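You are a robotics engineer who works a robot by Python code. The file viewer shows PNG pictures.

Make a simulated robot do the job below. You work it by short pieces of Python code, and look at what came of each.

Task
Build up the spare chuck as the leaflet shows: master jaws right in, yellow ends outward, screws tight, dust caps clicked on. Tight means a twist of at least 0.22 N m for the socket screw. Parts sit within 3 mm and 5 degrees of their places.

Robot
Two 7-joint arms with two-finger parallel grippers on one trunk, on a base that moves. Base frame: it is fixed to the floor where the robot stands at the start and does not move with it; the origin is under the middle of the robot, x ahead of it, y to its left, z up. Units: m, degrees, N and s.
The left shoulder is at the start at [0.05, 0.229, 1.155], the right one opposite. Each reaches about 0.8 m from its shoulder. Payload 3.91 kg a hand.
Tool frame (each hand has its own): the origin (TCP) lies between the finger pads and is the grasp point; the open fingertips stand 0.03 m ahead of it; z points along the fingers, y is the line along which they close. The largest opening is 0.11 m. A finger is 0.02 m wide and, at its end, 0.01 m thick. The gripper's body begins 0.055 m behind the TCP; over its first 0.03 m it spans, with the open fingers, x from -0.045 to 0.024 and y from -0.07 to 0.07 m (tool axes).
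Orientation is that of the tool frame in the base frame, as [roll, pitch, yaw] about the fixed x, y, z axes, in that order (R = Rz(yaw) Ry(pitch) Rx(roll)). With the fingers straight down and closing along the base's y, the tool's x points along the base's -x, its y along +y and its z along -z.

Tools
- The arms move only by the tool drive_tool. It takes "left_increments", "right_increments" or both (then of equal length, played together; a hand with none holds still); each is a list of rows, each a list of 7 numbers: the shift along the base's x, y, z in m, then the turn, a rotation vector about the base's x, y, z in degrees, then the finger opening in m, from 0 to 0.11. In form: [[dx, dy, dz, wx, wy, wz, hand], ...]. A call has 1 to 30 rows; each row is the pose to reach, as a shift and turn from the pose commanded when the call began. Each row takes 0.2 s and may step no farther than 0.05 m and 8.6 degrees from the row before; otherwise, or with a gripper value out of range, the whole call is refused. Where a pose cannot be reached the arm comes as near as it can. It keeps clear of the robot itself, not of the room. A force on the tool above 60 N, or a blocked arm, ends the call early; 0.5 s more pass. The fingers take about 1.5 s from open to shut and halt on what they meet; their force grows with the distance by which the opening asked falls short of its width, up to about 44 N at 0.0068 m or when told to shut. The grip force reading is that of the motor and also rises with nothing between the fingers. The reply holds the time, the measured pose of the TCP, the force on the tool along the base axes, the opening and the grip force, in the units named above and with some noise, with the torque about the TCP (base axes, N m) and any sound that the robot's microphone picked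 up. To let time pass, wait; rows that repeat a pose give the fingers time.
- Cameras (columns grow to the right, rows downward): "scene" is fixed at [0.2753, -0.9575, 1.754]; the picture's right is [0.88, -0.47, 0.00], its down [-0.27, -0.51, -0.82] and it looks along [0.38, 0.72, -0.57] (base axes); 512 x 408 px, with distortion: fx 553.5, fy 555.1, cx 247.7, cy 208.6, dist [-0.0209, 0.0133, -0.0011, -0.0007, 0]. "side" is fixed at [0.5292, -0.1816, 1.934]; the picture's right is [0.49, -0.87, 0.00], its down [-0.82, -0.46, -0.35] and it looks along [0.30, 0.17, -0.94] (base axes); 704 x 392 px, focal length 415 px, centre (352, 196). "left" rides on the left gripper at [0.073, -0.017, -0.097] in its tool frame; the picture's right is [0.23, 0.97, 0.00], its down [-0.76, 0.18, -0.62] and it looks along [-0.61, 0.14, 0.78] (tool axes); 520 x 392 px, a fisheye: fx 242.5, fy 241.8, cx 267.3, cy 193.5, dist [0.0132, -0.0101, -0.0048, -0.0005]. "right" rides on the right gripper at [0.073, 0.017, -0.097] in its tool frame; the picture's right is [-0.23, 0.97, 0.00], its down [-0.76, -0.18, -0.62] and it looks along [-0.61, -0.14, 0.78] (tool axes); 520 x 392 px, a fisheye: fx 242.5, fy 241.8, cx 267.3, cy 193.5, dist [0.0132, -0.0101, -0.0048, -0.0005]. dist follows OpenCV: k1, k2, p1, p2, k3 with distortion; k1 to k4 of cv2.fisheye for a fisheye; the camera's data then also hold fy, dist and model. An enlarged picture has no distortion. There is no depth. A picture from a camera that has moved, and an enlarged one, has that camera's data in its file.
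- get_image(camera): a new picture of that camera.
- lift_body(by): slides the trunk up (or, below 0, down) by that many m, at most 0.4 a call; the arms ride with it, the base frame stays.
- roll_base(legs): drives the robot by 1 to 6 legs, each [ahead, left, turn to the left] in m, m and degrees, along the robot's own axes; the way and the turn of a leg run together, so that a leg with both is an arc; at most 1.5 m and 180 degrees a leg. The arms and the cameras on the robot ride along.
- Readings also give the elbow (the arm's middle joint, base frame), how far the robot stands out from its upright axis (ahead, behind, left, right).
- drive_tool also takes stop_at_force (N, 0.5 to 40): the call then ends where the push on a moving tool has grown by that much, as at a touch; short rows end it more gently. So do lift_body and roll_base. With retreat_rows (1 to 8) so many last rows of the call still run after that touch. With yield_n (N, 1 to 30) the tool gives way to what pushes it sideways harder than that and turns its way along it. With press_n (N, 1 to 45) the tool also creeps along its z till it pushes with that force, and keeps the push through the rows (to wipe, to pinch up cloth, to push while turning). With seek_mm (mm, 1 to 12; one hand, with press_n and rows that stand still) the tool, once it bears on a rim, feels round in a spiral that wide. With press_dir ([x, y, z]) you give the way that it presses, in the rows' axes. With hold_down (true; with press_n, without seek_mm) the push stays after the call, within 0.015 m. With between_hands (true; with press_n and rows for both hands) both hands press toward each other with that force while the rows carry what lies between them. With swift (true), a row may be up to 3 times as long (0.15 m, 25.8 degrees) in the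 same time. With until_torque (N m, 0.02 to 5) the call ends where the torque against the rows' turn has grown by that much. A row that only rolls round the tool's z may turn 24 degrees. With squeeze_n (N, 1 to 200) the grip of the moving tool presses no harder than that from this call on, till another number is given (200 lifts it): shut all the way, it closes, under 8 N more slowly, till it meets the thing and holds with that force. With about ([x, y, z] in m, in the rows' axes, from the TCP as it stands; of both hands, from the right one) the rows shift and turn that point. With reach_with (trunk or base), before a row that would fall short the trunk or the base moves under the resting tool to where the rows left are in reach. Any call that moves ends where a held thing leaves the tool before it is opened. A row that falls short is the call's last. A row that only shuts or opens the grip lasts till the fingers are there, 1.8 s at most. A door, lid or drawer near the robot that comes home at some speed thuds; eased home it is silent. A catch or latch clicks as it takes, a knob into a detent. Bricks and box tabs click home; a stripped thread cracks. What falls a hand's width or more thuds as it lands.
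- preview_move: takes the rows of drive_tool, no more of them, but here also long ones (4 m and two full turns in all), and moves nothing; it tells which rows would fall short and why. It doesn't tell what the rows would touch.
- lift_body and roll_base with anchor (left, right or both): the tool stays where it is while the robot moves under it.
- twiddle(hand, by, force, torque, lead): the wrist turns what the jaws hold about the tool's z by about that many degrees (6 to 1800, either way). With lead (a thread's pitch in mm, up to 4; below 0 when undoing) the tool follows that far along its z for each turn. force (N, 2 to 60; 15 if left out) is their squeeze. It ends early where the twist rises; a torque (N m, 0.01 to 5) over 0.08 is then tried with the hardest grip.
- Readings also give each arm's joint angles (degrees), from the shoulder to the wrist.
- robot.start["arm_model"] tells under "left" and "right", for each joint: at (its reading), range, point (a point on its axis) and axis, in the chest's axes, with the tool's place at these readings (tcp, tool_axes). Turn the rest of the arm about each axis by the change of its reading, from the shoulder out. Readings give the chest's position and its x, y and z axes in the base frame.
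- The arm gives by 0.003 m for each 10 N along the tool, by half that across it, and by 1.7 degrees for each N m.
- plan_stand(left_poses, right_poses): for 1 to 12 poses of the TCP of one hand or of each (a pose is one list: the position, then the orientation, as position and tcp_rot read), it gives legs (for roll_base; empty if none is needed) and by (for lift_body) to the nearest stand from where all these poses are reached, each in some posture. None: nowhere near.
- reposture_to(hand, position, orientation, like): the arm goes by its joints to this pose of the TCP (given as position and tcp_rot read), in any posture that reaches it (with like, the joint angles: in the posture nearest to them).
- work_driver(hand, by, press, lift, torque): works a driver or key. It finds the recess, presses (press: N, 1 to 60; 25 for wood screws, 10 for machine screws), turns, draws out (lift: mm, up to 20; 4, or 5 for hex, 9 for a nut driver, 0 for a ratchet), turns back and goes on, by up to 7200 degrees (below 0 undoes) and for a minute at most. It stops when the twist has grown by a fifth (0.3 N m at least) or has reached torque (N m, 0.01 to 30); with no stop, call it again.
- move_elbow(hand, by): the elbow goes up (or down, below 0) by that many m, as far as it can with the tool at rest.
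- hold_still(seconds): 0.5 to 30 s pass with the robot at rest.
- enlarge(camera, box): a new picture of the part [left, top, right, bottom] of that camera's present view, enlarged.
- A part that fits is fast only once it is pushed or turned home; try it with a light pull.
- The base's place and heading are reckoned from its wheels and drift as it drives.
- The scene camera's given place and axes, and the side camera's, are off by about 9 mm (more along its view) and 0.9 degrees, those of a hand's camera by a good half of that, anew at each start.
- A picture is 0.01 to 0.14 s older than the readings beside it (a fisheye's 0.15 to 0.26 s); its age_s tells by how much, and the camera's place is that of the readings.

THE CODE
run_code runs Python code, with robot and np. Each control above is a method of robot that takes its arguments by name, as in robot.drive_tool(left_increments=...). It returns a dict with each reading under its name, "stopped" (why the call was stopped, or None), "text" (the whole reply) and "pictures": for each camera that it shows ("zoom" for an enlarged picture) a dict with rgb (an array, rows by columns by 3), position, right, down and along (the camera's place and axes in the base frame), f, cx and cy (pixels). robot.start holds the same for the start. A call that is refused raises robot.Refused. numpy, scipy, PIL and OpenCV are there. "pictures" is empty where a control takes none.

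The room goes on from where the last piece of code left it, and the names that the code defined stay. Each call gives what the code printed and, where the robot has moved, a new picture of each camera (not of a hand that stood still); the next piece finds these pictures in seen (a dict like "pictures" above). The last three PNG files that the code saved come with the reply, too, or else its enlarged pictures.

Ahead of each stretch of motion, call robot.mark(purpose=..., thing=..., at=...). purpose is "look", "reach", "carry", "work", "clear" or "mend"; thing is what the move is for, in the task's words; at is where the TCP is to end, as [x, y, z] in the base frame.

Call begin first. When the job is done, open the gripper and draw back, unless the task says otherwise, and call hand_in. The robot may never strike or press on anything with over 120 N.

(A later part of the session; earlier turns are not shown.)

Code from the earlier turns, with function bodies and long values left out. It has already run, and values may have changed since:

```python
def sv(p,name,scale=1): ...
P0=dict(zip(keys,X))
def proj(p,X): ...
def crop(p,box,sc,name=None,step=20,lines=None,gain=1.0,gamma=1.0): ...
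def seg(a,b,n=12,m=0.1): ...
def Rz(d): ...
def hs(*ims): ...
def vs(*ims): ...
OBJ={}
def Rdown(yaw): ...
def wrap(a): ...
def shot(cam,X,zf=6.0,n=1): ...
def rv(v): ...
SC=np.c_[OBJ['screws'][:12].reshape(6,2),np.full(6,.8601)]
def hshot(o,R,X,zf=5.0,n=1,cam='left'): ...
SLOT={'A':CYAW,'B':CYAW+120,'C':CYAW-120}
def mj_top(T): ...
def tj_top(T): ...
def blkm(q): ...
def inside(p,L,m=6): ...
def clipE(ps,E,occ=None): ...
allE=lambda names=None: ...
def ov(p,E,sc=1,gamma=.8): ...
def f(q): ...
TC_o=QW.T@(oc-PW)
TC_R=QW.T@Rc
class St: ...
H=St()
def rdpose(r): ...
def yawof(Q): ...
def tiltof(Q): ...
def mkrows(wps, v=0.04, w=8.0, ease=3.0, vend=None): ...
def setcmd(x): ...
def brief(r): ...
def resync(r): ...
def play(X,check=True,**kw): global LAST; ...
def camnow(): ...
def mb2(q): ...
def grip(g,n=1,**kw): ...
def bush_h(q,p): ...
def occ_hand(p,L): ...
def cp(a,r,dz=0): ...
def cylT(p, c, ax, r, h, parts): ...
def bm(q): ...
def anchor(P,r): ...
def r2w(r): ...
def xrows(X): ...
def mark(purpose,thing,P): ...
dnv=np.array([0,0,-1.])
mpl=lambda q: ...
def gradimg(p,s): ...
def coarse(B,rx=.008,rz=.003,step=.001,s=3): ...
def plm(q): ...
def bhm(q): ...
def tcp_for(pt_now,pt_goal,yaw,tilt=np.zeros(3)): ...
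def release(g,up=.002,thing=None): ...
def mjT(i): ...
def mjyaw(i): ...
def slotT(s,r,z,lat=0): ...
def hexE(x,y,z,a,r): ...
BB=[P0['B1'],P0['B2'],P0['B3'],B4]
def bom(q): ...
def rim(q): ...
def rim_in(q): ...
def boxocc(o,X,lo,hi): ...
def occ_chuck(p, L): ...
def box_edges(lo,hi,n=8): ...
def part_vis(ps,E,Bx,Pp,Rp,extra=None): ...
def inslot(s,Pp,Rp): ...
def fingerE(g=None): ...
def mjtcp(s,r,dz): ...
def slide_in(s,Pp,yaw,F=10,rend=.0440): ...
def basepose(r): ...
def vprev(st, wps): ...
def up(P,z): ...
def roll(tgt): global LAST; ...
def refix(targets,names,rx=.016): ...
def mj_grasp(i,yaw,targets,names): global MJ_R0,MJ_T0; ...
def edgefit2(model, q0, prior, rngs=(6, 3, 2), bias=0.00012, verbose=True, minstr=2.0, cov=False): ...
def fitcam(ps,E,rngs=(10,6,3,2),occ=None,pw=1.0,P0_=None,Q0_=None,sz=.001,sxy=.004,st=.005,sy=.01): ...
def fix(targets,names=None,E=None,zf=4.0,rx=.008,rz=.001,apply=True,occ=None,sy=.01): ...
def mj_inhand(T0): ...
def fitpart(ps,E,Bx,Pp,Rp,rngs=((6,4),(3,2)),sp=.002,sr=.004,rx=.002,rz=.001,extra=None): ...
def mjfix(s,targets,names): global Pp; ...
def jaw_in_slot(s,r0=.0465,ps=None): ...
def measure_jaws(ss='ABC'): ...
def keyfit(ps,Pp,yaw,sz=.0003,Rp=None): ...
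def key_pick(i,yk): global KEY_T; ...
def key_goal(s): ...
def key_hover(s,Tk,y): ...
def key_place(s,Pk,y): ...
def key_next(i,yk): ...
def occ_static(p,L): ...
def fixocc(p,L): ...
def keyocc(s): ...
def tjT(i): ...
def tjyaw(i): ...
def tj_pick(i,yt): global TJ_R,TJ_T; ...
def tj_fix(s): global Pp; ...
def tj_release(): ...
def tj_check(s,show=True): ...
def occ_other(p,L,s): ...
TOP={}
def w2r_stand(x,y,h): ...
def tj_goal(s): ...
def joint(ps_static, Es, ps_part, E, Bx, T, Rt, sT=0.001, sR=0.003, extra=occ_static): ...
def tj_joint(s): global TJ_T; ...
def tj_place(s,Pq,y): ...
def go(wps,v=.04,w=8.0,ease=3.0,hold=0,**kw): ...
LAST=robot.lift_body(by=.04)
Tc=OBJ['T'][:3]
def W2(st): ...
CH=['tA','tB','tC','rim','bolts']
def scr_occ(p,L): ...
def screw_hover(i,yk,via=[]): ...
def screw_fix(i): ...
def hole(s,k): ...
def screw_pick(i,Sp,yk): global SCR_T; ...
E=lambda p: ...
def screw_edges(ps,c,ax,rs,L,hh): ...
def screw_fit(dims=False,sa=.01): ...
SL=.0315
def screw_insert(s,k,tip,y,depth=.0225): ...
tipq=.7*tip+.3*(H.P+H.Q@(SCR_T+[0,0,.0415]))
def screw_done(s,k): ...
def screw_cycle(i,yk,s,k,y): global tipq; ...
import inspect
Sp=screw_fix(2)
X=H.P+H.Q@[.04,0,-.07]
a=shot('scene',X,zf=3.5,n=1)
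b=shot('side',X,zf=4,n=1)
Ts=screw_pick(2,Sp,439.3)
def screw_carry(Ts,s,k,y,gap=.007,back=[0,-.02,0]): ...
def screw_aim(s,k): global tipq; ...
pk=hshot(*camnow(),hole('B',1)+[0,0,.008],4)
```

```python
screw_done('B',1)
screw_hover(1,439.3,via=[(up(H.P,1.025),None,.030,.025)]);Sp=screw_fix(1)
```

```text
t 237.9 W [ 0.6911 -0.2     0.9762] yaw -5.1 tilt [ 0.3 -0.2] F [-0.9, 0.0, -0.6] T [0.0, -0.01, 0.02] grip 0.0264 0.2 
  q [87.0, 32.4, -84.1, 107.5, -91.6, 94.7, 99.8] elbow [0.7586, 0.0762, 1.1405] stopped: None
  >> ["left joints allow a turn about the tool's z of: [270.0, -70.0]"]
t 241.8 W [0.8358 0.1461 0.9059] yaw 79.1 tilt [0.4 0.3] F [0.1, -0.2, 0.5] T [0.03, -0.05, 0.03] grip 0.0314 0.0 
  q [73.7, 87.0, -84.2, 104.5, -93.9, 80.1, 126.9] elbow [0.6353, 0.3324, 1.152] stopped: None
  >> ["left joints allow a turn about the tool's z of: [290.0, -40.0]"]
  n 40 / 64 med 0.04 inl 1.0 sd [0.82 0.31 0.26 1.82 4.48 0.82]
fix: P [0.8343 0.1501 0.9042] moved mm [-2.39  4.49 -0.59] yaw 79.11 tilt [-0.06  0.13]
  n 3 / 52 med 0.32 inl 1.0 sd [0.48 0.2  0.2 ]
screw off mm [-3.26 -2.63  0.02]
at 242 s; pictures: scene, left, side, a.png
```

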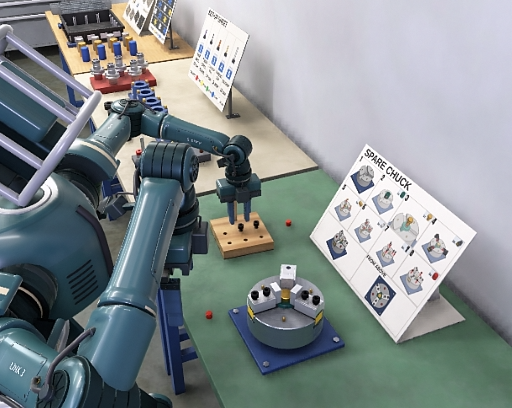

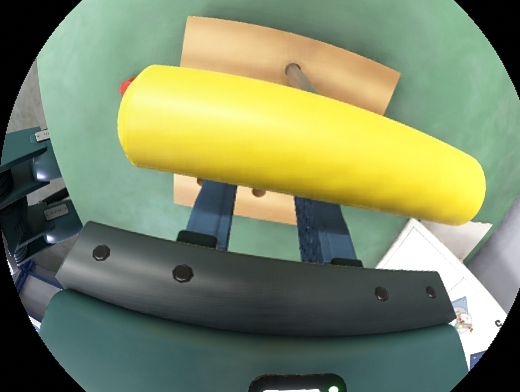

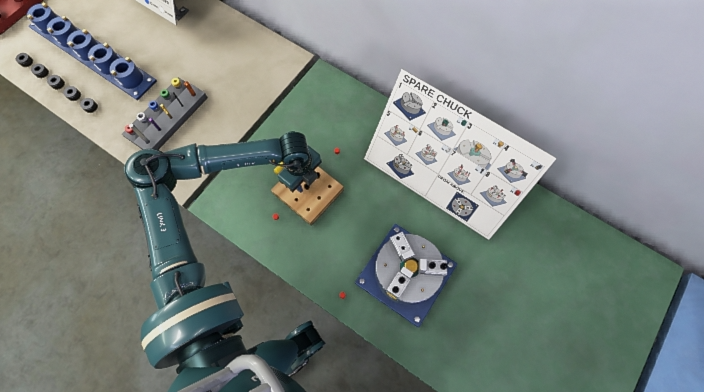

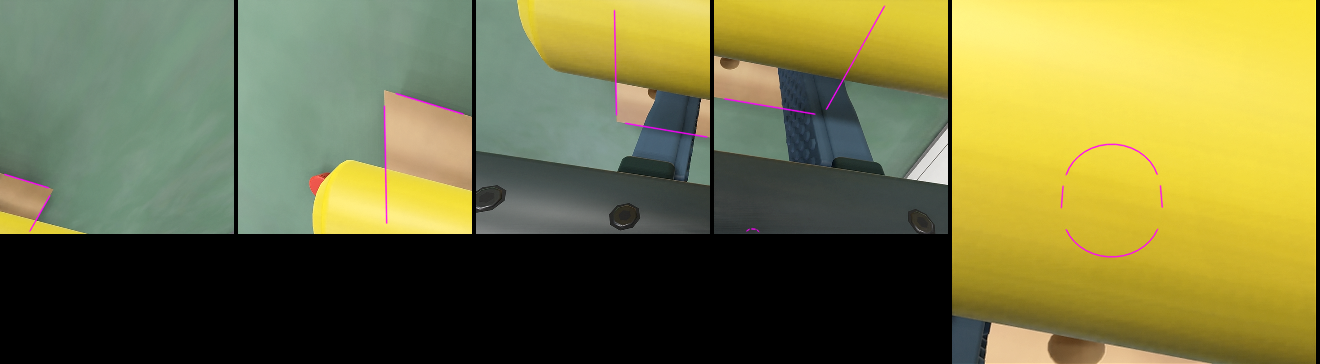

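```python
Sp=SC[1].copy()
Ts=screw_pick(1,Sp,439.3)
screw_carry(Ts,'A',0,415,gap=.009)
screw_aim('A',0)
```

```text
t 243.4 W [0.8378 0.1457 0.8833] yaw 79.5 tilt [0.5 0.3] F [-0.2, -0.2, 0.5] T [-0.03, -0.01, 0.0] grip 0.026 0.0 
  q [71.6, 85.3, -85.4, 103.1, -95.1, 77.1, 127.8] elbow [0.6411, 0.3307, 1.1456] stopped: None
  >> ["left joints allow a turn about the tool's z of: [300.0, -40.0]"]
t 244.0 W [0.8377 0.1456 0.8838] yaw 79.5 tilt [0.5 0.3] F [0.4, -0.2, -0.4] T [-0.01, 0.0, 0.0] grip 0.0145 43.7 
  q [71.6, 85.3, -85.3, 103.1, -95.1, 77.1, 127.8] elbow [0.6411, 0.3307, 1.1456] stopped: None
  >> ["left joints allow a turn about the tool's z of: [300.0, -40.0]"]
t 247.8 W [ 0.7918 -0.1719  1.0118] yaw 54.9 tilt [0.4 0.2] F [0.2, 0.5, -1.2] T [0.03, 0.03, 0.0] grip 0.0145 43.7 
  q [89.5, 36.8, -80.9, 92.0, -90.6, 99.0, 140.1] elbow [0.76, 0.1014, 1.1593] stopped: None
  >> ["left joints allow a turn about the tool's z of: [310.0, -30.0]"]
  n 559 / 561 med 0.55 inl 0.9 sd [0.09 0.08 0.06 0.35 0.36 0.31]
fix: P [ 0.7937 -0.1722  1.0125] moved mm [ 2.03 -1.71  0.35] yaw 54.96 tilt [-0.11  0.11]
  n 90 / 94 med 0.8 inl 0.81 sd [0.07 0.1  0.07 2.99 2.95 0.   0.02 0.02]
in hand moved [ 0.35 -0.09 -1.38] lean [ 0.44 -0.07] dims [ 4.9 29.7 11.8]
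tip vs hole mm [ 2.17 -0.95 10.72] by hand [ 1.9  -1.58  9.35]
at 248 s; pictures: scene, left, side, a.png
```

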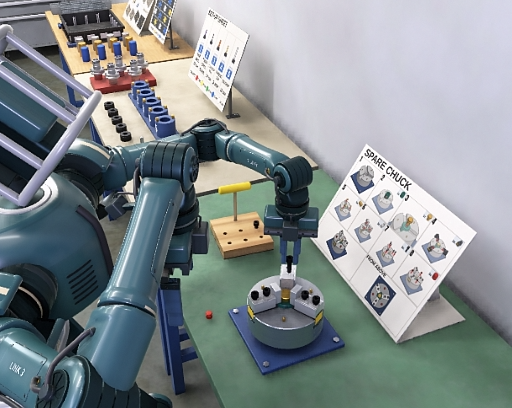

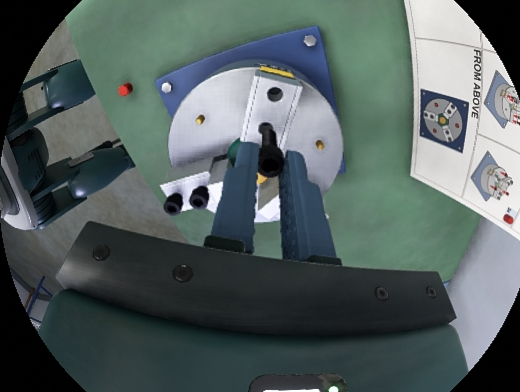

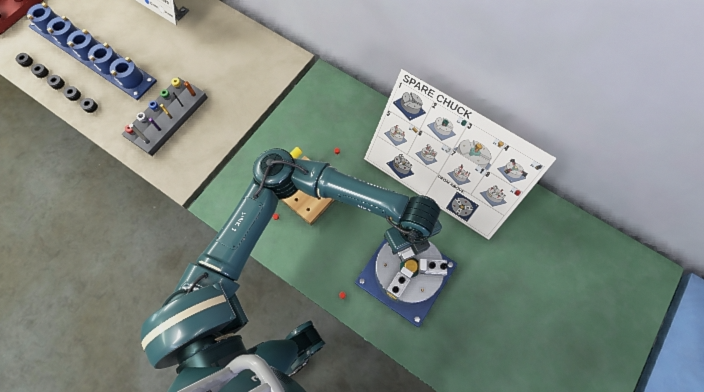

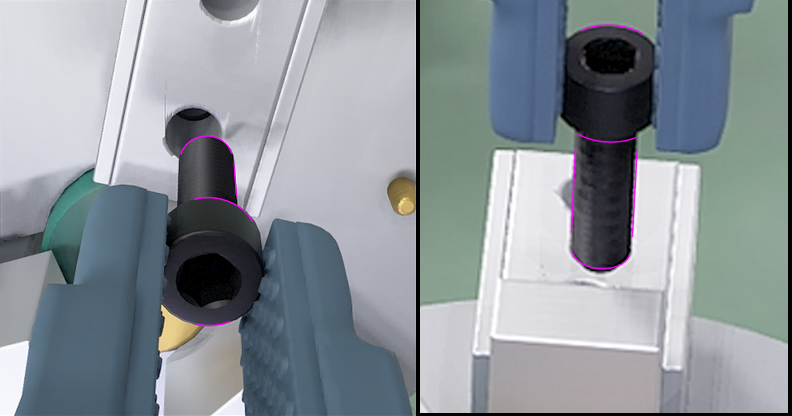

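```python
T,d=screw_insert('A',0,tipq,415,depth=.0258)
pk=hshot(*camnow(),hole('A',0)+[0,0,.008],4)
sv(ov(pk,[]),'a.png')
```

```text
t 249.8 W [ 0.7934 -0.1702  0.9777] yaw 54.9 tilt [0.5 0.2] F [0.1, 0.8, 2.2] T [0.03, -0.01, 0.0] grip 0.0145 43.7 
  q [86.0, 37.6, -82.4, 93.4, -93.4, 95.5, 140.5] elbow [0.7583, 0.1076, 1.1435] stopped: None
  >> ["left joints allow a turn about the tool's z of: [310.0, -30.0]"]
tip depth by reading mm 24.5
at 250 s; pictures: scene, left, side, a.png
```

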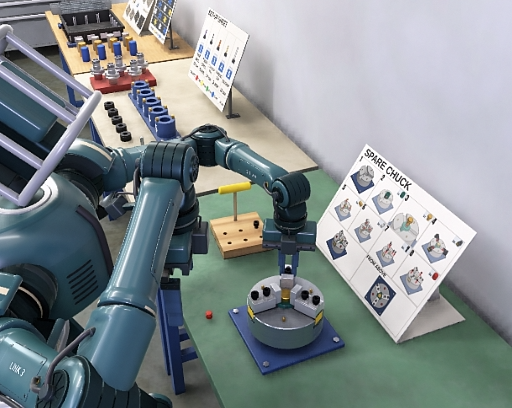

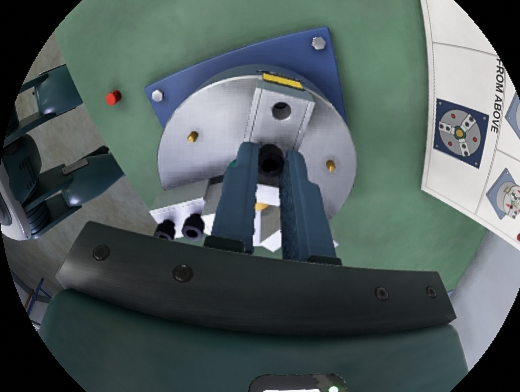

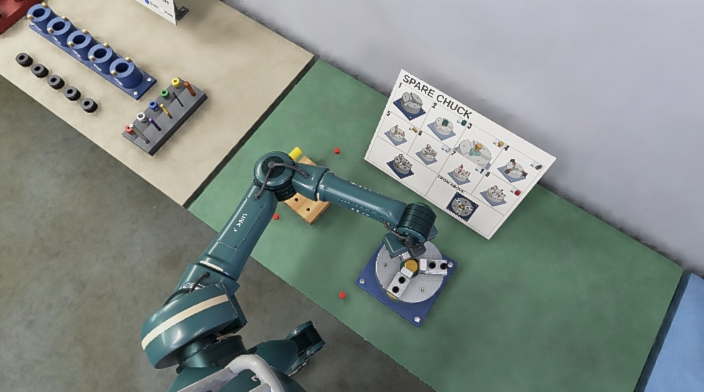

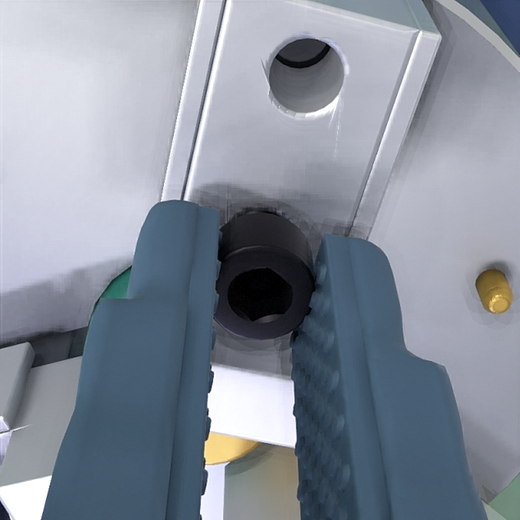

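```python
screw_done('A',0)
screw_hover(0,439.3,via=[(up(H.P,1.025),None,.030,.025)]);Sp=screw_fix(0)
```

```text
t 250.5 W [ 0.7925 -0.1707  0.9765] yaw 54.9 tilt [0.5 0.2] F [0.2, -0.2, 0.7] T [-0.01, -0.01, 0.02] grip 0.0264 0.1 
  q [86.0, 37.4, -82.4, 93.4, -93.4, 95.5, 140.6] elbow [0.7582, 0.1044, 1.1418] stopped: None
  >> ["left joints allow a turn about the tool's z of: [310.0, -30.0]"]
t 254.1 W [0.8805 0.1391 0.9036] yaw 79.4 tilt [0.5 0.4] F [-0.4, -0.4, 0.4] T [0.0, 0.02, 0.02] grip 0.0315 0.0 
  q [75.8, 79.7, -84.3, 93.5, -93.8, 81.7, 123.5] elbow [0.6642, 0.3118, 1.1395] stopped: None
  >> ["left joints allow a turn about the tool's z of: [290.0, -40.0]"]
  n 61 / 83 med 0.05 inl 1.0 sd [0.35 0.2  0.16 1.15 1.88 0.61]
fix: P [0.8791 0.1388 0.9035] moved mm [-1.86  1.65 -1.3 ] yaw 79.48 tilt [0.14 0.15]
  n 4 / 52 med 0.56 inl 0.75 sd [0.33 0.18 0.2 ]
screw off mm [ 0.08  1.76 -0.01]
at 254 s; pictures: scene, left, side, a.png
```

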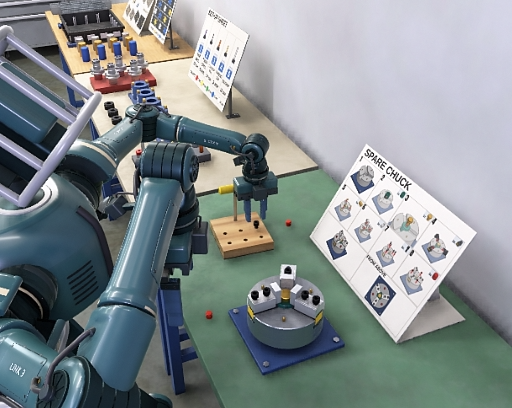

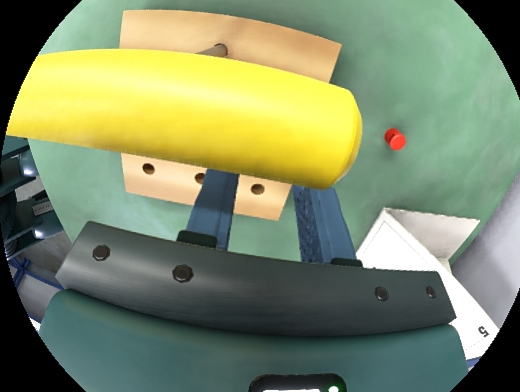

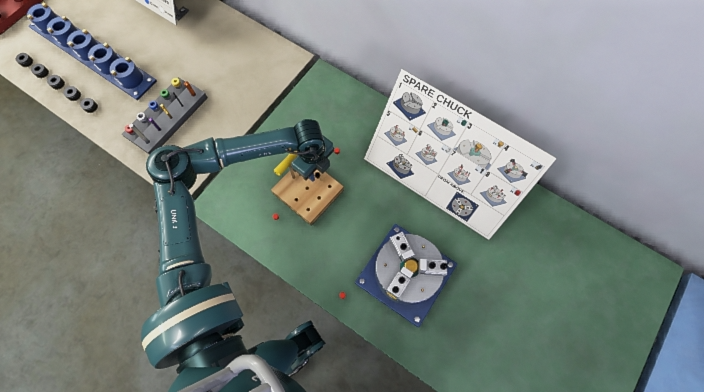

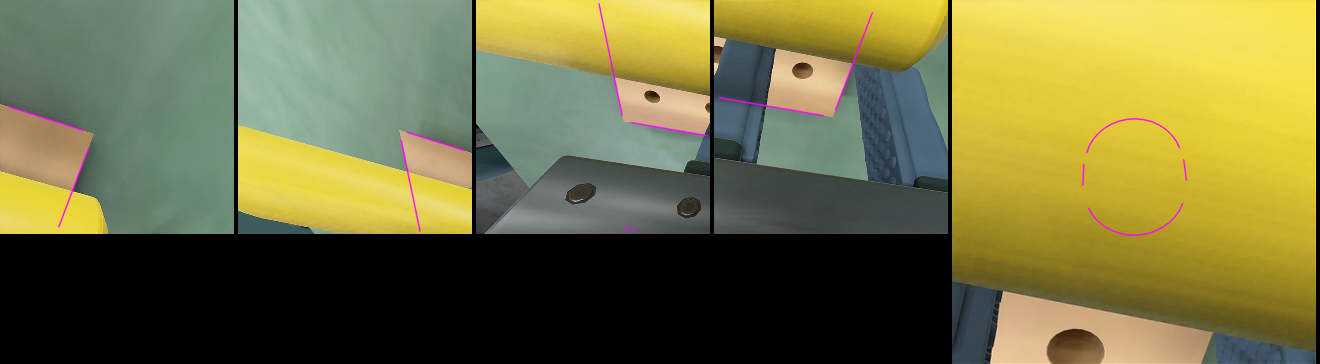

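```python
Sp=SC[0].copy()
Ts=screw_pick(0,Sp,439.3)
screw_carry(Ts,'A',1,415,gap=.009)
screw_aim('A',1)
```

```text
t 255.2 W [0.882  0.1346 0.8855] yaw 79.3 tilt [0.4 0. ] F [0.6, -1.1, -0.7] T [0.0, 0.01, -0.02] grip 0.0257 0.0 
  q [73.8, 78.5, -85.1, 92.1, -93.9, 78.9, 123.0] elbow [0.6692, 0.3046, 1.1379] stopped: None
  >> ["left joints allow a turn about the tool's z of: [290.0, -40.0]"]
t 256.0 W [0.882  0.1346 0.8856] yaw 79.3 tilt [0.4 0. ] F [1.2, 0.2, -0.2] T [0.03, -0.02, 0.02] grip 0.0143 44.1 
  q [73.8, 78.6, -85.1, 92.1, -93.9, 78.9, 123.0] elbow [0.6692, 0.3046, 1.1379] stopped: None
  >> ["left joints allow a turn about the tool's z of: [290.0, -40.0]"]
t 259.7 W [ 0.8084 -0.1497  1.0131] yaw 55.2 tilt [0.3 0.1] F [0.3, 0.7, -0.3] T [0.01, -0.01, 0.04] grip 0.0143 43.6 
  q [90.7, 40.4, -81.7, 92.1, -89.5, 98.7, 136.9] elbow [0.7576, 0.1216, 1.1623] stopped: None
  >> ["left joints allow a turn about the tool's z of: [300.0, -30.0]"]
  n 433 / 435 med 0.49 inl 0.91 sd [0.1  0.09 0.07 0.42 0.38 0.37]
fix: P [ 0.8088 -0.1503  1.0134] moved mm [ 1.57 -1.9   1.25] yaw 55.12 tilt [-0.26 -0.01]
  n 92 / 94 med 1.4 inl 0.71 sd [0.07 0.1  0.08 3.15 3.06 0.   0.02 0.02]
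in hand moved [ 1.14 -0.08 -0.51] lean [ 0.7  -0.02] dims [ 4.9 29.7 11.8]
tip vs hole mm [ 2.13 -0.51 10.75] by hand [ 1.27 -1.91 10.25]
at 260 s; pictures: scene, left, side, a.png
```

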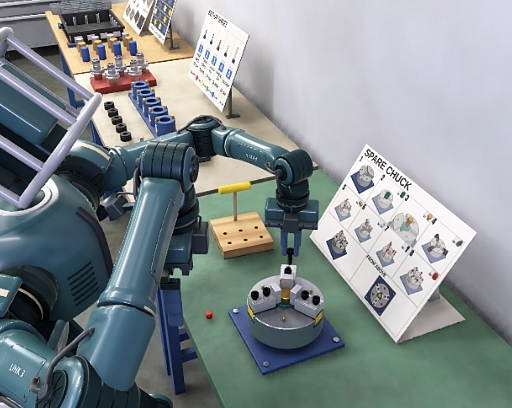

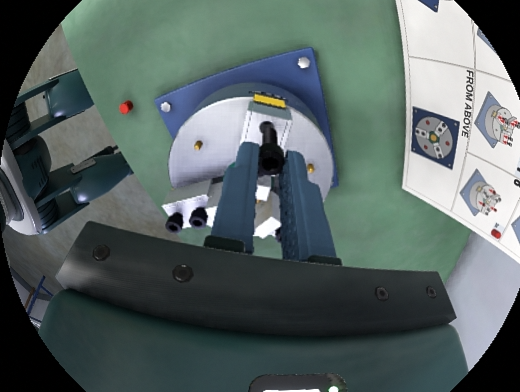

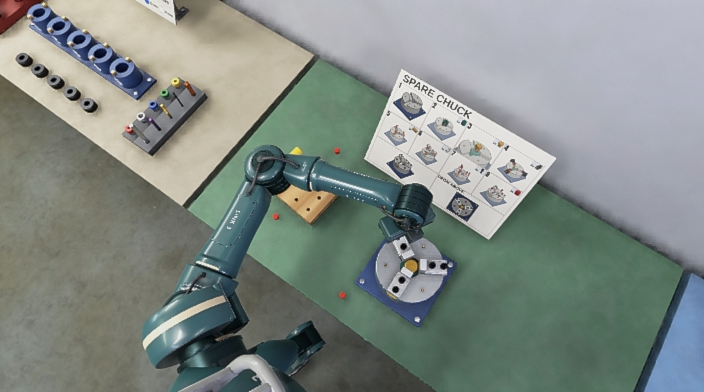

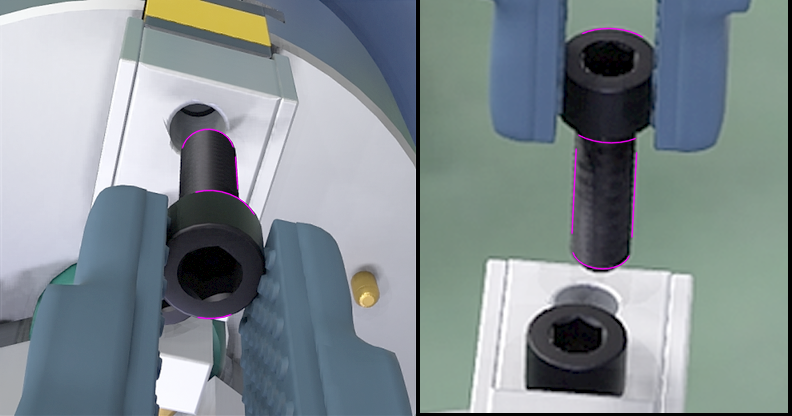

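```python
T,d=screw_insert('A',1,tipq,415,depth=.0258)
pk=hshot(*camnow(),hole('A',1)+[0,0,.008],4)
sv(ov(pk,[]),'a.png')
```

```text
t 261.8 W [ 0.806  -0.1503  0.9786] yaw 54.5 tilt [ 0.7 -0.1] F [0.8, 0.3, 3.9] T [0.08, 0.12, -0.02] grip 0.0143 44.0 
  q [87.2, 41.3, -83.2, 93.8, -92.4, 95.0, 136.9] elbow [0.7573, 0.1238, 1.1463] stopped: None
  >> ["left joints allow a turn about the tool's z of: [300.0, -30.0]"]
tip depth by reading mm 24.2
at 262 s; pictures: scene, left, side, a.png
```

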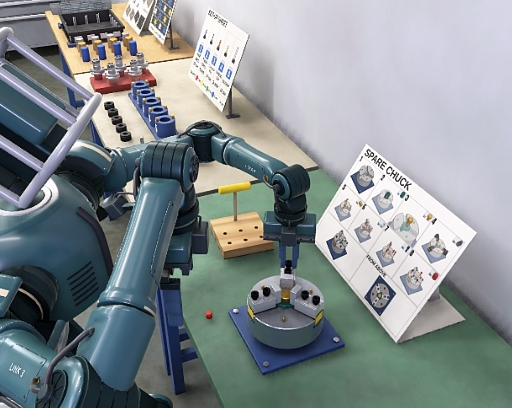

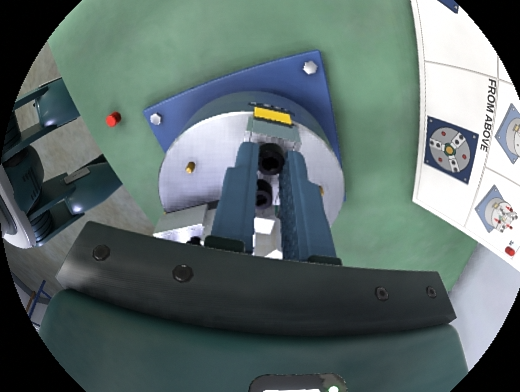

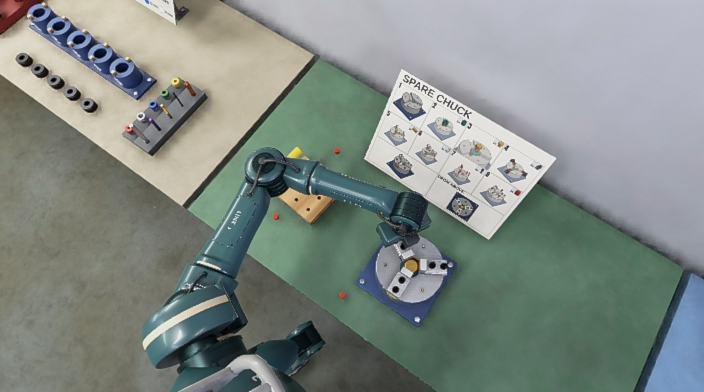

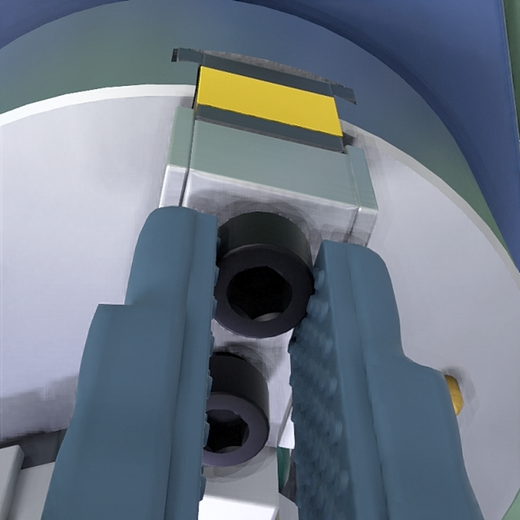

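```python
b=basepose(LAST);print(b)
wps=[(up(H.P,1.03),415),(Tc+[0,0,.05],349.3),(Tc,349.3),(Tc+[0,0,.05],349.3),(Tc+[0,0,.16],349.3)]
for s in 'ACB':
    for k in (1,0):
        wps+=[(up(hole(s,k),1.10),349.3)]
print(vprev((b[0],b[1],b[2],0),wps))
for s in 'ACB':
    P=up(hole(s,1),1.085)
    print(s,vprev((b[0],b[1],b[2],0),[(P,400),(P,300),(P,200)]))
```

```text
[  0.2887  -0.0843 -30.5245   1.1553]
every row is in reach
A left hand would fall short: row 3 (row 3: joint 3, 7 at its end (1 is at the shoulder); short by 0.001 m and 90.0 degrees; another posture of the arm reaches the last pose; with reach_with the robot looks for a place from which the rows are in reach)
C left hand would fall short: row 3 (row 3: joint 3, 7 at its end (1 is at the shoulder); short by 0.001 m and 88.0 degrees; another posture of the arm reaches the last pose; with reach_with the robot looks for a place from which the rows are in reach)
B left hand would fall short: row 3 (row 3: joint 3, 7 at its end (1 is at the shoulder); short by 0.001 m and 98.0 degrees; another posture of the arm reaches the last pose; with reach_with the robot looks for a place from which the rows are in reach)
at 262 s; pictures: scene, side
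```

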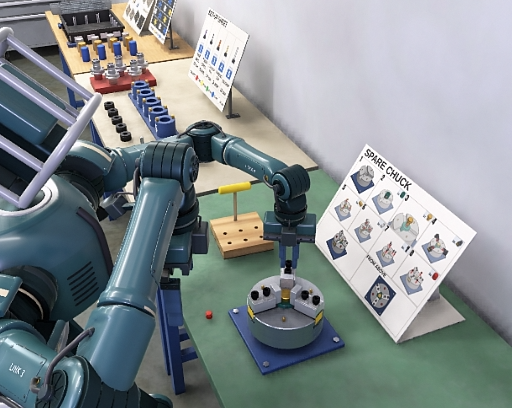

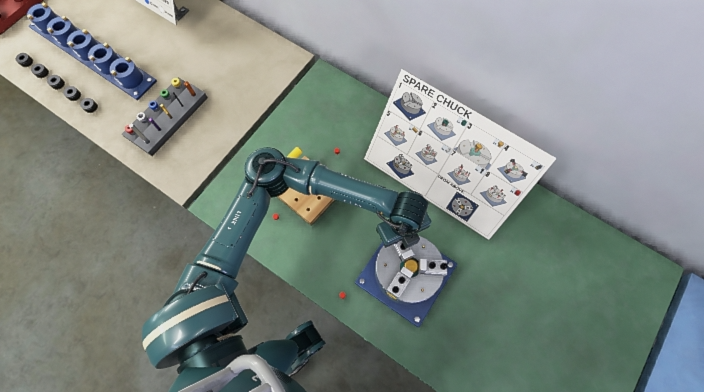

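```python
screw_done('A',1)
yk=349.3
Tk=Tc+[0,0,.0027-.002]+Rdown(yk)@[.0012,0,0]
mark('reach','T-handle hex key',Tk)
go([(up(H.P,1.03),None,.032,.025),(up(Tk,1.035),yk,.048,.03),(Tk+[0,0,.028],yk,.048,0)],hold=1)
ps=fix([P0['blk%d'%k] for k in (1,2,3,4)]+[BB[3],BB[0]],['blk','bolts'],zf=3.5,rx=.006,apply=False)
sv(hs(*[ov(z,allE(),.45) for z in ps[:4]]),'a.png')
```

```text
t 262.5 W [ 0.8068 -0.1486  0.9773] yaw 54.5 tilt [ 0.6 -0. ] F [-0.1, -0.5, -0.5] T [0.0, -0.02, 0.02] grip 0.0263 0.0 
  q [87.1, 41.3, -83.2, 93.8, -92.5, 94.9, 136.9] elbow [0.7573, 0.1238, 1.1463] stopped: None
  >> ["left joints allow a turn about the tool's z of: [300.0, -30.0]"]
t 265.9 W [0.8485 0.1965 0.9768] yaw -10.9 tilt [ 0.2 -0.6] F [-0.8, -0.4, -0.7] T [-0.03, -0.01, -0.01] grip 0.0477 0.1 
  q [81.5, 92.1, -79.4, 100.2, -89.0, 91.5, 27.2] elbow [0.613, 0.3476, 1.1611] stopped: None
  >> ["left joints allow a turn about the tool's z of: [200.0, -140.0]"]
  n 297 / 303 med 0.45 inl 0.89 sd [0.16 0.09 0.14 0.3  0.63 0.2 ]
fix: P [0.8475 0.1964 0.977 ] moved mm [-0.39 -0.35  0.24] yaw -10.93 tilt [ 0.   -0.18]
at 266 s; pictures: scene, left, side, a.png
```

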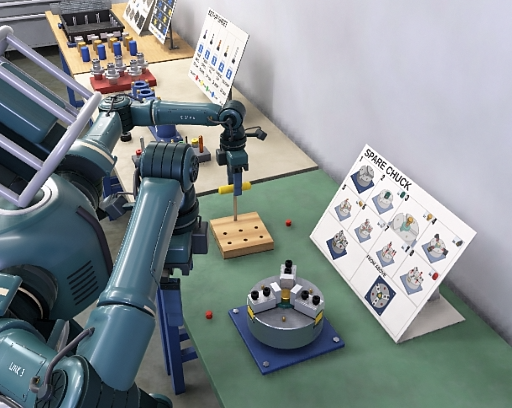

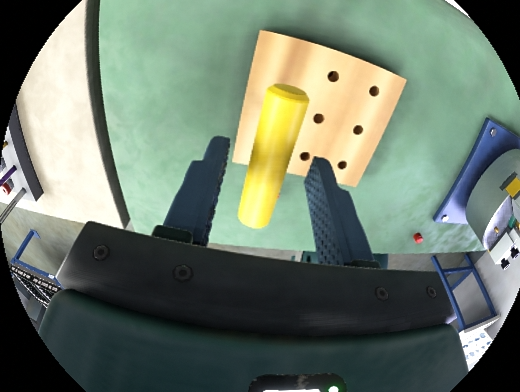

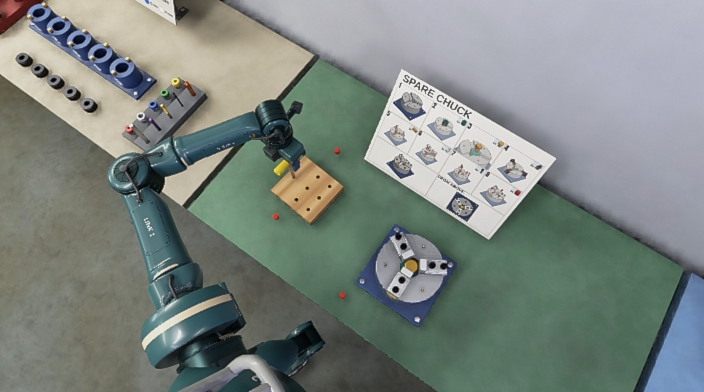

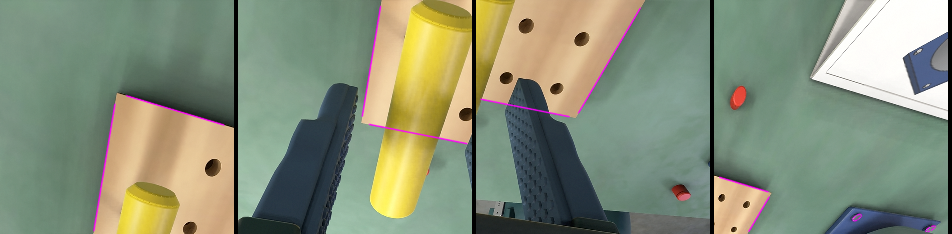

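```python
H.P,H.Q=H.Pm.copy(),H.Qm.copy();H.yaw=H.yaw+wrap(yawof(H.Q)-H.yaw);anchor(H.P,LAST)
print(OBJ['T'])
pk=hshot(*camnow(),Tc,2.2,n=2);sc_=shot('scene',Tc+[0,0,-.05],zf=4,n=2)
ax=Rz(-10.7)@[1,0,0]
def keylines(p,c,ax,dn,L=.108):
    out=[]
    for cc,a,r,h0,h1 in ((c,ax,.011,-.042,.042),(c,dn,.004,.012,L)):
        n=np.cross(a,cc-p['o']);n/=np.linalg.norm(n);dv=np.cross(n,a);dd=abs(dv@(cc-p['o']));dv*=np.sign(dv@(p['o']-cc))
        for sg in (1,-1):
            e=r*(sg*n*np.sqrt(1-(r/dd)**2)+dv*r/dd)
            out.append(cc+e+np.linspace(h0,h1,25)[:,None]*a)
    return out
sv(hs(ov(pk,keylines(pk,Tc,ax,np.array([0,0,-1.]))),ov(sc_,keylines(sc_,Tc,ax,np.array([0,0,-1.])))),'a.png')
```

```text
[ 0.8467  0.197   0.9481 -0.1873 -0.0011  0.011   0.8461  0.1963  0.0043]
at 266 s; pictures: a.png
```

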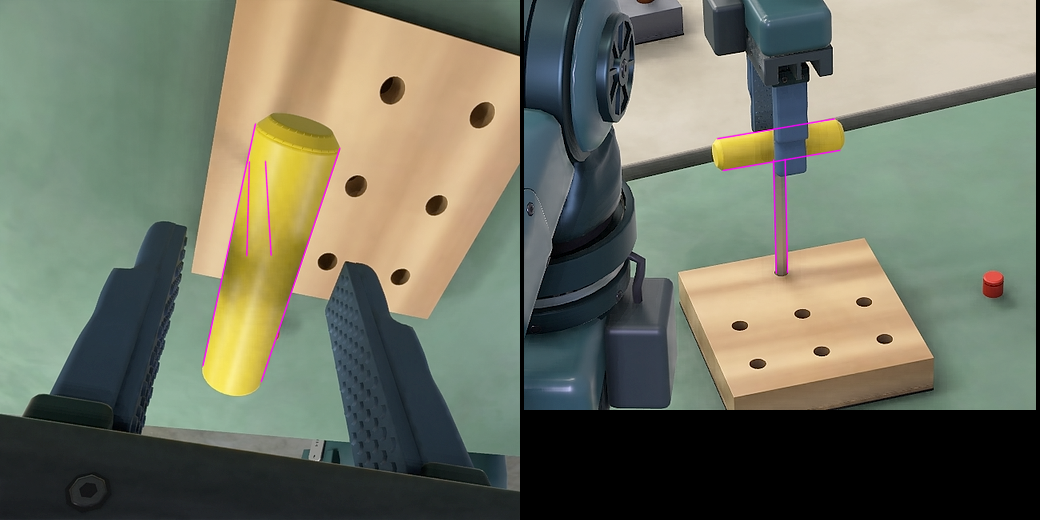

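```python
go([(Tk+[0,0,.012],yk,.040,.004),(Tk,yk,.034,0)],v=.015);grip(0.0,squeeze_n=200);H.gm=LAST['left_grip_width']
ps=fix([P0['blk%d'%k] for k in (1,2,3,4)]+[BB[3],BB[0]],['blk','bolts'],zf=3.5,rx=.003,apply=False)
o,R=H.Pm+H.Qm@TC_o,H.Qm@TC_R
pk=hshot(o,R,Tc,1.8,n=2);sc_=shot('scene',Tc+[0,0,-.05],zf=4,n=2)
sv(hs(ov(pk,keylines(pk,Tc,ax,np.array([0,0,-1.]))),ov(sc_,keylines(sc_,Tc,ax,np.array([0,0,-1.])))),'a.png')
print('handle in tool',H.Qm.T@(Tc-H.Pm))
```

```text
t 267.5 W [0.8474 0.1967 0.949 ] yaw -10.9 tilt [ 0.1 -0.6] F [0.4, 0.5, 0.5] T [-0.02, 0.02, 0.01] grip 0.0346 0.0 
  q [78.4, 92.1, -81.7, 100.1, -89.8, 86.4, 27.2] elbow [0.6117, 0.3505, 1.1602] stopped: None
  >> ["left joints allow a turn about the tool's z of: [200.0, -140.0]"]
t 268.0 W [0.8474 0.1967 0.9491] yaw -10.9 tilt [ 0.1 -0.6] F [-0.2, 0.6, -0.1] T [0.03, 0.0, 0.0] grip 0.0208 44.3 
  q [78.4, 92.1, -81.6, 100.1, -89.8, 86.3, 27.1] elbow [0.6117, 0.3505, 1.1602] stopped: None
  >> ["left joints allow a turn about the tool's z of: [200.0, -140.0]"]
  n 221 / 224 med 0.41 inl 0.92 sd [0.18 0.11 0.18 0.47 0.86 0.25]
fix: P [0.8476 0.1966 0.9473] moved mm [-0.33 -0.13 -1.51] yaw -10.88 tilt [-0.1  -0.19]
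handle in tool [-0.0009 -0.0002 -0.0008]
at 268 s; pictures: scene, left, side, a.png
```

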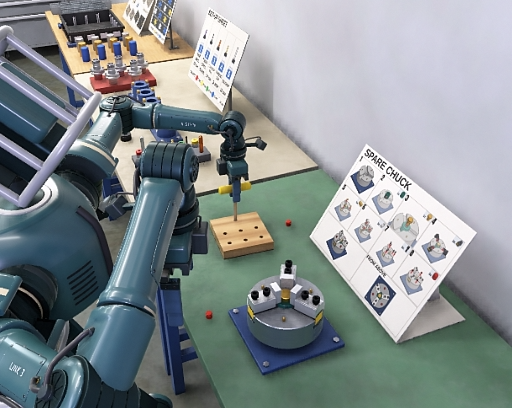

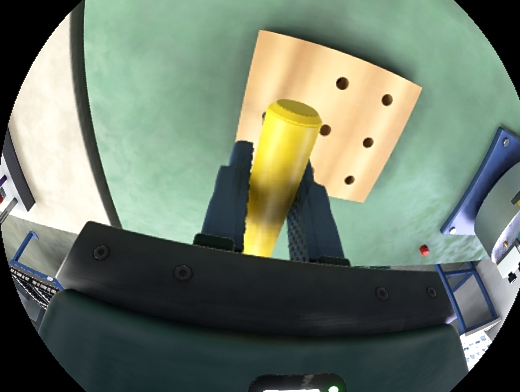

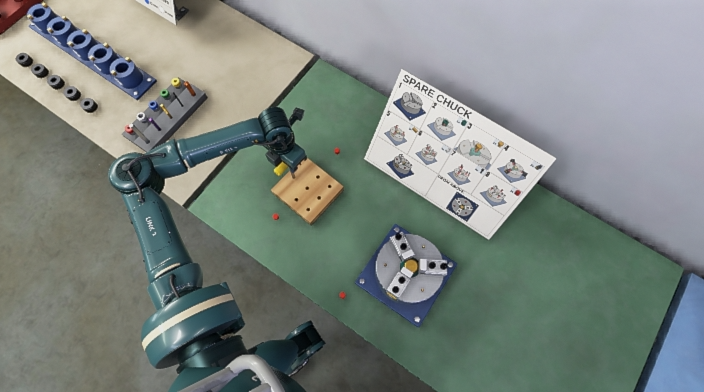

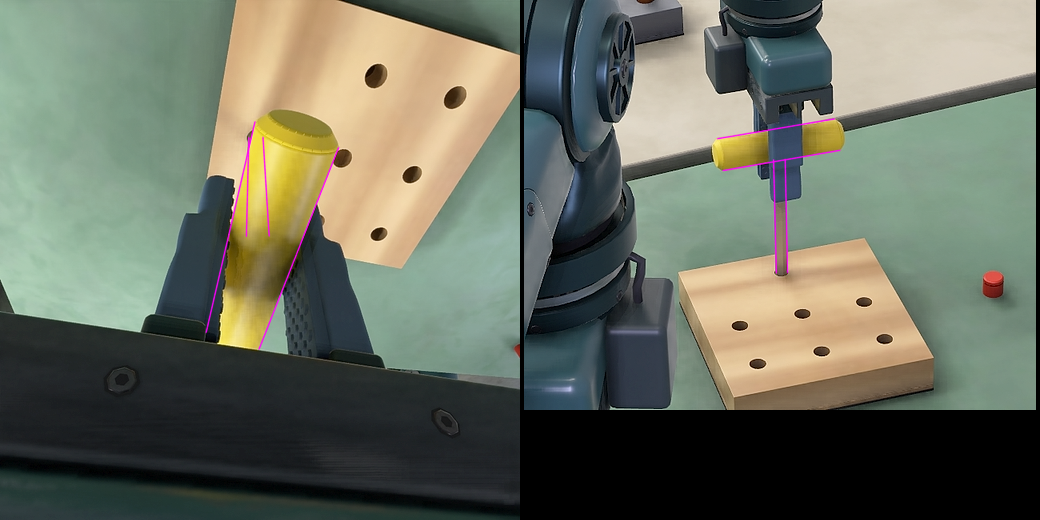

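```python
H.P,H.Q=H.Pm.copy(),H.Qm.copy();H.yaw=H.yaw+wrap(yawof(H.Q)-H.yaw);anchor(H.P,LAST)
KEYP,KEYQ=H.P.copy(),H.Q.copy()
KH=np.array([0.8463,0.1966,0.8406]);KEY_C=H.Q.T@(Tc-H.P);kb=H.Q.T@(KH-H.P);KEY_D=(kb-KEY_C)/np.linalg.norm(kb-KEY_C)
print(KEY_C,kb,KEY_D)
def head_edges(p,c,parts=('far','bot','side')):
    return cylT(p,c,dnv,.008,.0102,list(parts))
HEAD={}
def measure_heads(keys,z0=.0165,show=True):
    ims=[]
    for s,k in keys:
        c0=hole(s,k)+[0,0,z0 if np.isscalar(z0) else z0[(s,k)]]
        ps=[shot('scene',c0,n=3),shot('side',c0,n=3)]
        m=lambda q:head_edges(ps[0],c0+q)+head_edges(ps[1],c0+q,('far','bot'))
        d=coarse(m(np.zeros(3)),.001,.004,.0005,2);q=edgefit2(m,d,lambda q:q/[.001,.001,.004],rngs=(4,3,2),verbose=False)
        HEAD[s,k]=c0+q;print(s,k,'head top vs hole mm',((c0+q-hole(s,k))*1000).round(2))
        row=[]
        for p,w,z in ((ps[0],60,2),(ps[1],30,4)):
            u,v=proj(p,c0+q)[0];row.append(crop(p,(u-w,v-w,u+w,v+w),z,step=0,gamma=.6,lines=[L for pp,L in m(q) if pp is p]))
        ims.append(vs(*row))
    sv(hs(*ims),'a.png')
ALL6=[(s,k) for s in 'ABC' for k in (0,1)]
measure_heads(ALL6)
```

```text
[-0.0009 -0.0002 -0.0008] [-0.0011 -0.0001  0.1067] [-0.0021  0.0004  1.    ]
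A 0 head top vs hole mm [-0.01  0.63 17.25]
A 1 head top vs hole mm [ 0.04  0.65 16.91]
B 0 head top vs hole mm [-0.43  0.01 16.87]
B 1 head top vs hole mm [-0.53  0.07 17.  ]
C 0 head top vs hole mm [-0.39 -0.46 16.99]
C 1 head top vs hole mm [-0.17 -0.33 16.97]
at 268 s; pictures: a.png
```

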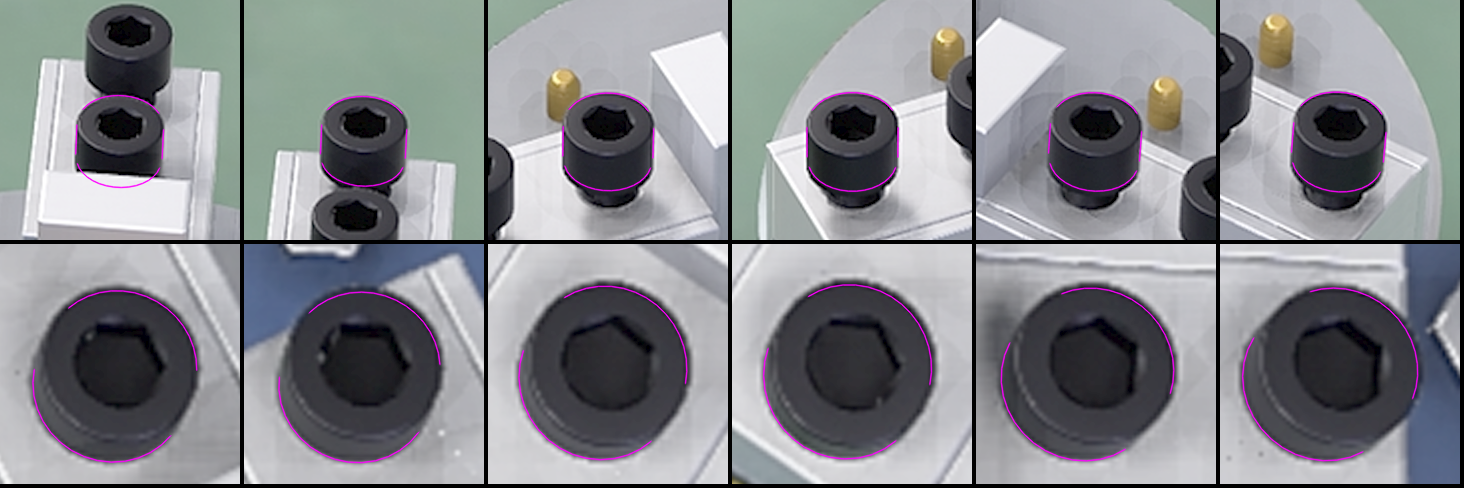

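```python
KL=.1335
def key_tip(P=None,Q=None):
    P=H.P if P is None else P;Q=H.Q if Q is None else Q
    return P+Q@(KEY_C+KEY_D*KL)
def key_tcp(pt,y): return np.array(pt)-Rdown(y)@(KEY_C+KEY_D*KL)
Th=key_tcp(HEAD['A',1]+[0,0,.008],yk);mark('carry','T-handle hex key',Th)
go([(H.P+[0,0,.055],None,None,.012),(up(H.P,1.10)+[0,-.03,0],None,None,.06),(up(Th,1.125),yk,None,.018),(Th,yk,None,0)],v=.037,hold=1)
H.held=[(KEY_C+[-.046,-.012,-.012],KEY_C+[.046,.012,.012]),(KEY_C+[-.006,-.006,0],KEY_C+[.006,.006,.135])]
def chfix(apply=True,rx=.005):
    return fix([TOP[j][0]+Rz(SLOT[j])@[.012,0,0] for j in 'ABC']+[cp(SLOT[j]+60,.07) for j in 'ABC']+list(BB),CH,rx=rx,zf=4,apply=apply)
ps=chfix()
sc_=shot('scene',key_tip()+[0,0,.01],n=3)
u,v=proj(sc_,key_tip())[0]
sv(hs(*[ov(z,allE(CH),.7) for z in ps[:3]],crop(sc_,(u-70,v-100,u+70,v+50),2.5,step=0,gamma=.6,lines=[key_tip()[None],HEAD['A',1][None]])),'a.png')
```

```text
t 271.9 W [ 0.8091 -0.1492  1.0929] yaw -10.5 tilt [ 0.2 -0.2] F [-0.3, 0.3, -0.8] T [0.02, 0.0, 0.01] grip 0.0208 44.1 
  q [106.3, 39.3, -90.4, 88.0, -77.7, 100.1, 69.2] elbow [0.7515, 0.1199, 1.2301] stopped: None
  >> ["left joints allow a turn about the tool's z of: [240.0, -100.0]"]
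  n 654 / 672 med 1.1 inl 0.79 sd [0.11 0.11 0.08 0.33 0.36 0.29]
fix: P [ 0.8101 -0.1499  1.0955] moved mm [ 1.72 -1.83  0.99] yaw -10.38 tilt [-0.32  0.16]
at 272 s; pictures: scene, left, side, a.png
```

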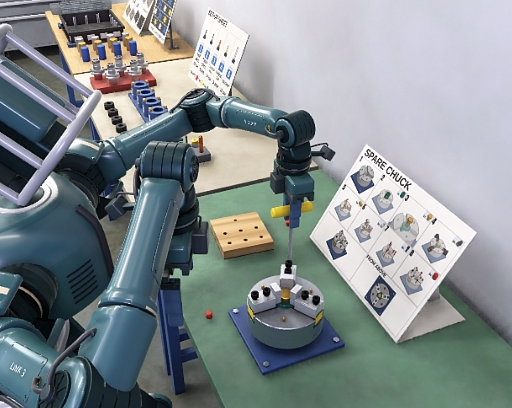

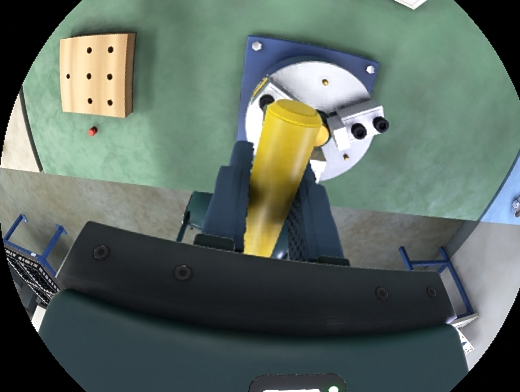

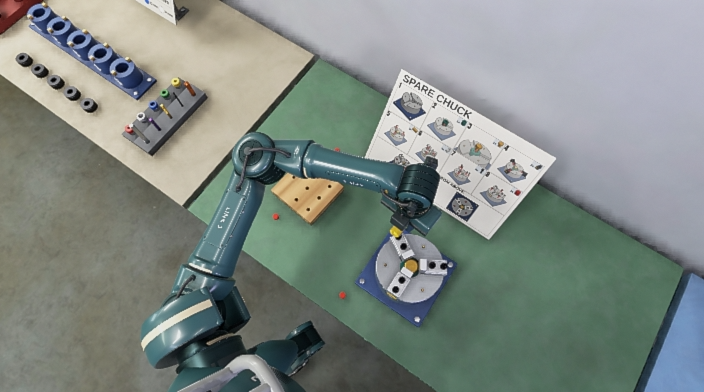

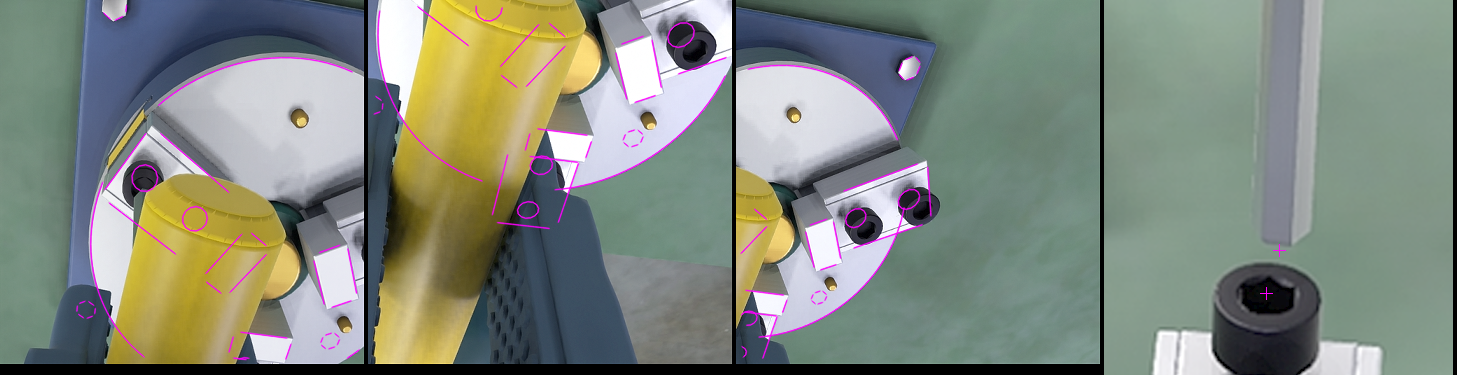

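```python
def hex_edges(p,tip,axd,ex,ph,r=.0045,h=.06,cap=True):
    ey=np.cross(axd,ex);a=np.radians(ph+60*np.arange(6));V=r*(np.cos(a)[:,None]*ex+np.sin(a)[:,None]*ey)
    n=np.cross(axd,tip-p['o']);n/=np.linalg.norm(n);s=V@n;E=[]
    for i in (np.argmax(s),np.argmin(s)): E.append(seg(tip+V[i]-axd*.002,tip+V[i]-axd*h,24,.02))
    if cap:
        for i in range(6):
            m=(V[i]+V[(i+1)%6])/2
            dv=p['o']-tip;dv-=axd*(dv@axd)
            if m@dv/np.linalg.norm(m)/np.linalg.norm(dv)>.35: E.append(seg(tip+V[i],tip+V[(i+1)%6],6,.2))
    return [(p,e) for e in E]
pk=hshot(*camnow(),key_tip(),6,n=3)
c0=H.P+H.Q@KEY_C
ims=[]
for ph in (0,30):
    def m(q):
        d=KEY_D+[q[0]/.13,q[1]/.13,0];d=H.Q@d/np.linalg.norm(d)
        return hex_edges(sc_,c0+d*(.130+q[2]),d,H.Q[:,0],ph,r=.0045+q[3])
    q=edgefit2(m,np.zeros(4),lambda q:q/[.0005,.0005,.003,.0003],rngs=(5,3,2));print(ph,q*1000)
    d=KEY_D+[q[0]/.13,q[1]/.13,0];d=H.Q@d/np.linalg.norm(d)
    ims+=[crop(sc_,(u-50,v-100,u+50,v+50),3,step=0,gamma=.7,lines=[L for p,L in m(q)])]
    E2=hex_edges(pk,c0+d*(.130+q[2]),d,H.Q[:,0],ph,r=.0045+q[3])
    u2,v2=proj(pk,key_tip())[0]
    ims+=[crop(pk,(u2-60,v2-60,u2+60,v2+90),3,step=0,gamma=.6,lines=[L for p,L in E2])]
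sv(hs(*ims),'a.png')
```

```text
n 60 / 60 med 0.62 inl 0.93 sd [0.22 0.46 0.41 0.09]
0 [ 0.0058 -0.014  -0.7954  0.225 ]
  n 66 / 66 med 0.66 inl 0.89 sd [0.21 0.46 0.41 0.08]
30 [ 0.0331 -0.0222 -0.6398 -0.1364]
at 272 s; pictures: a.png
```

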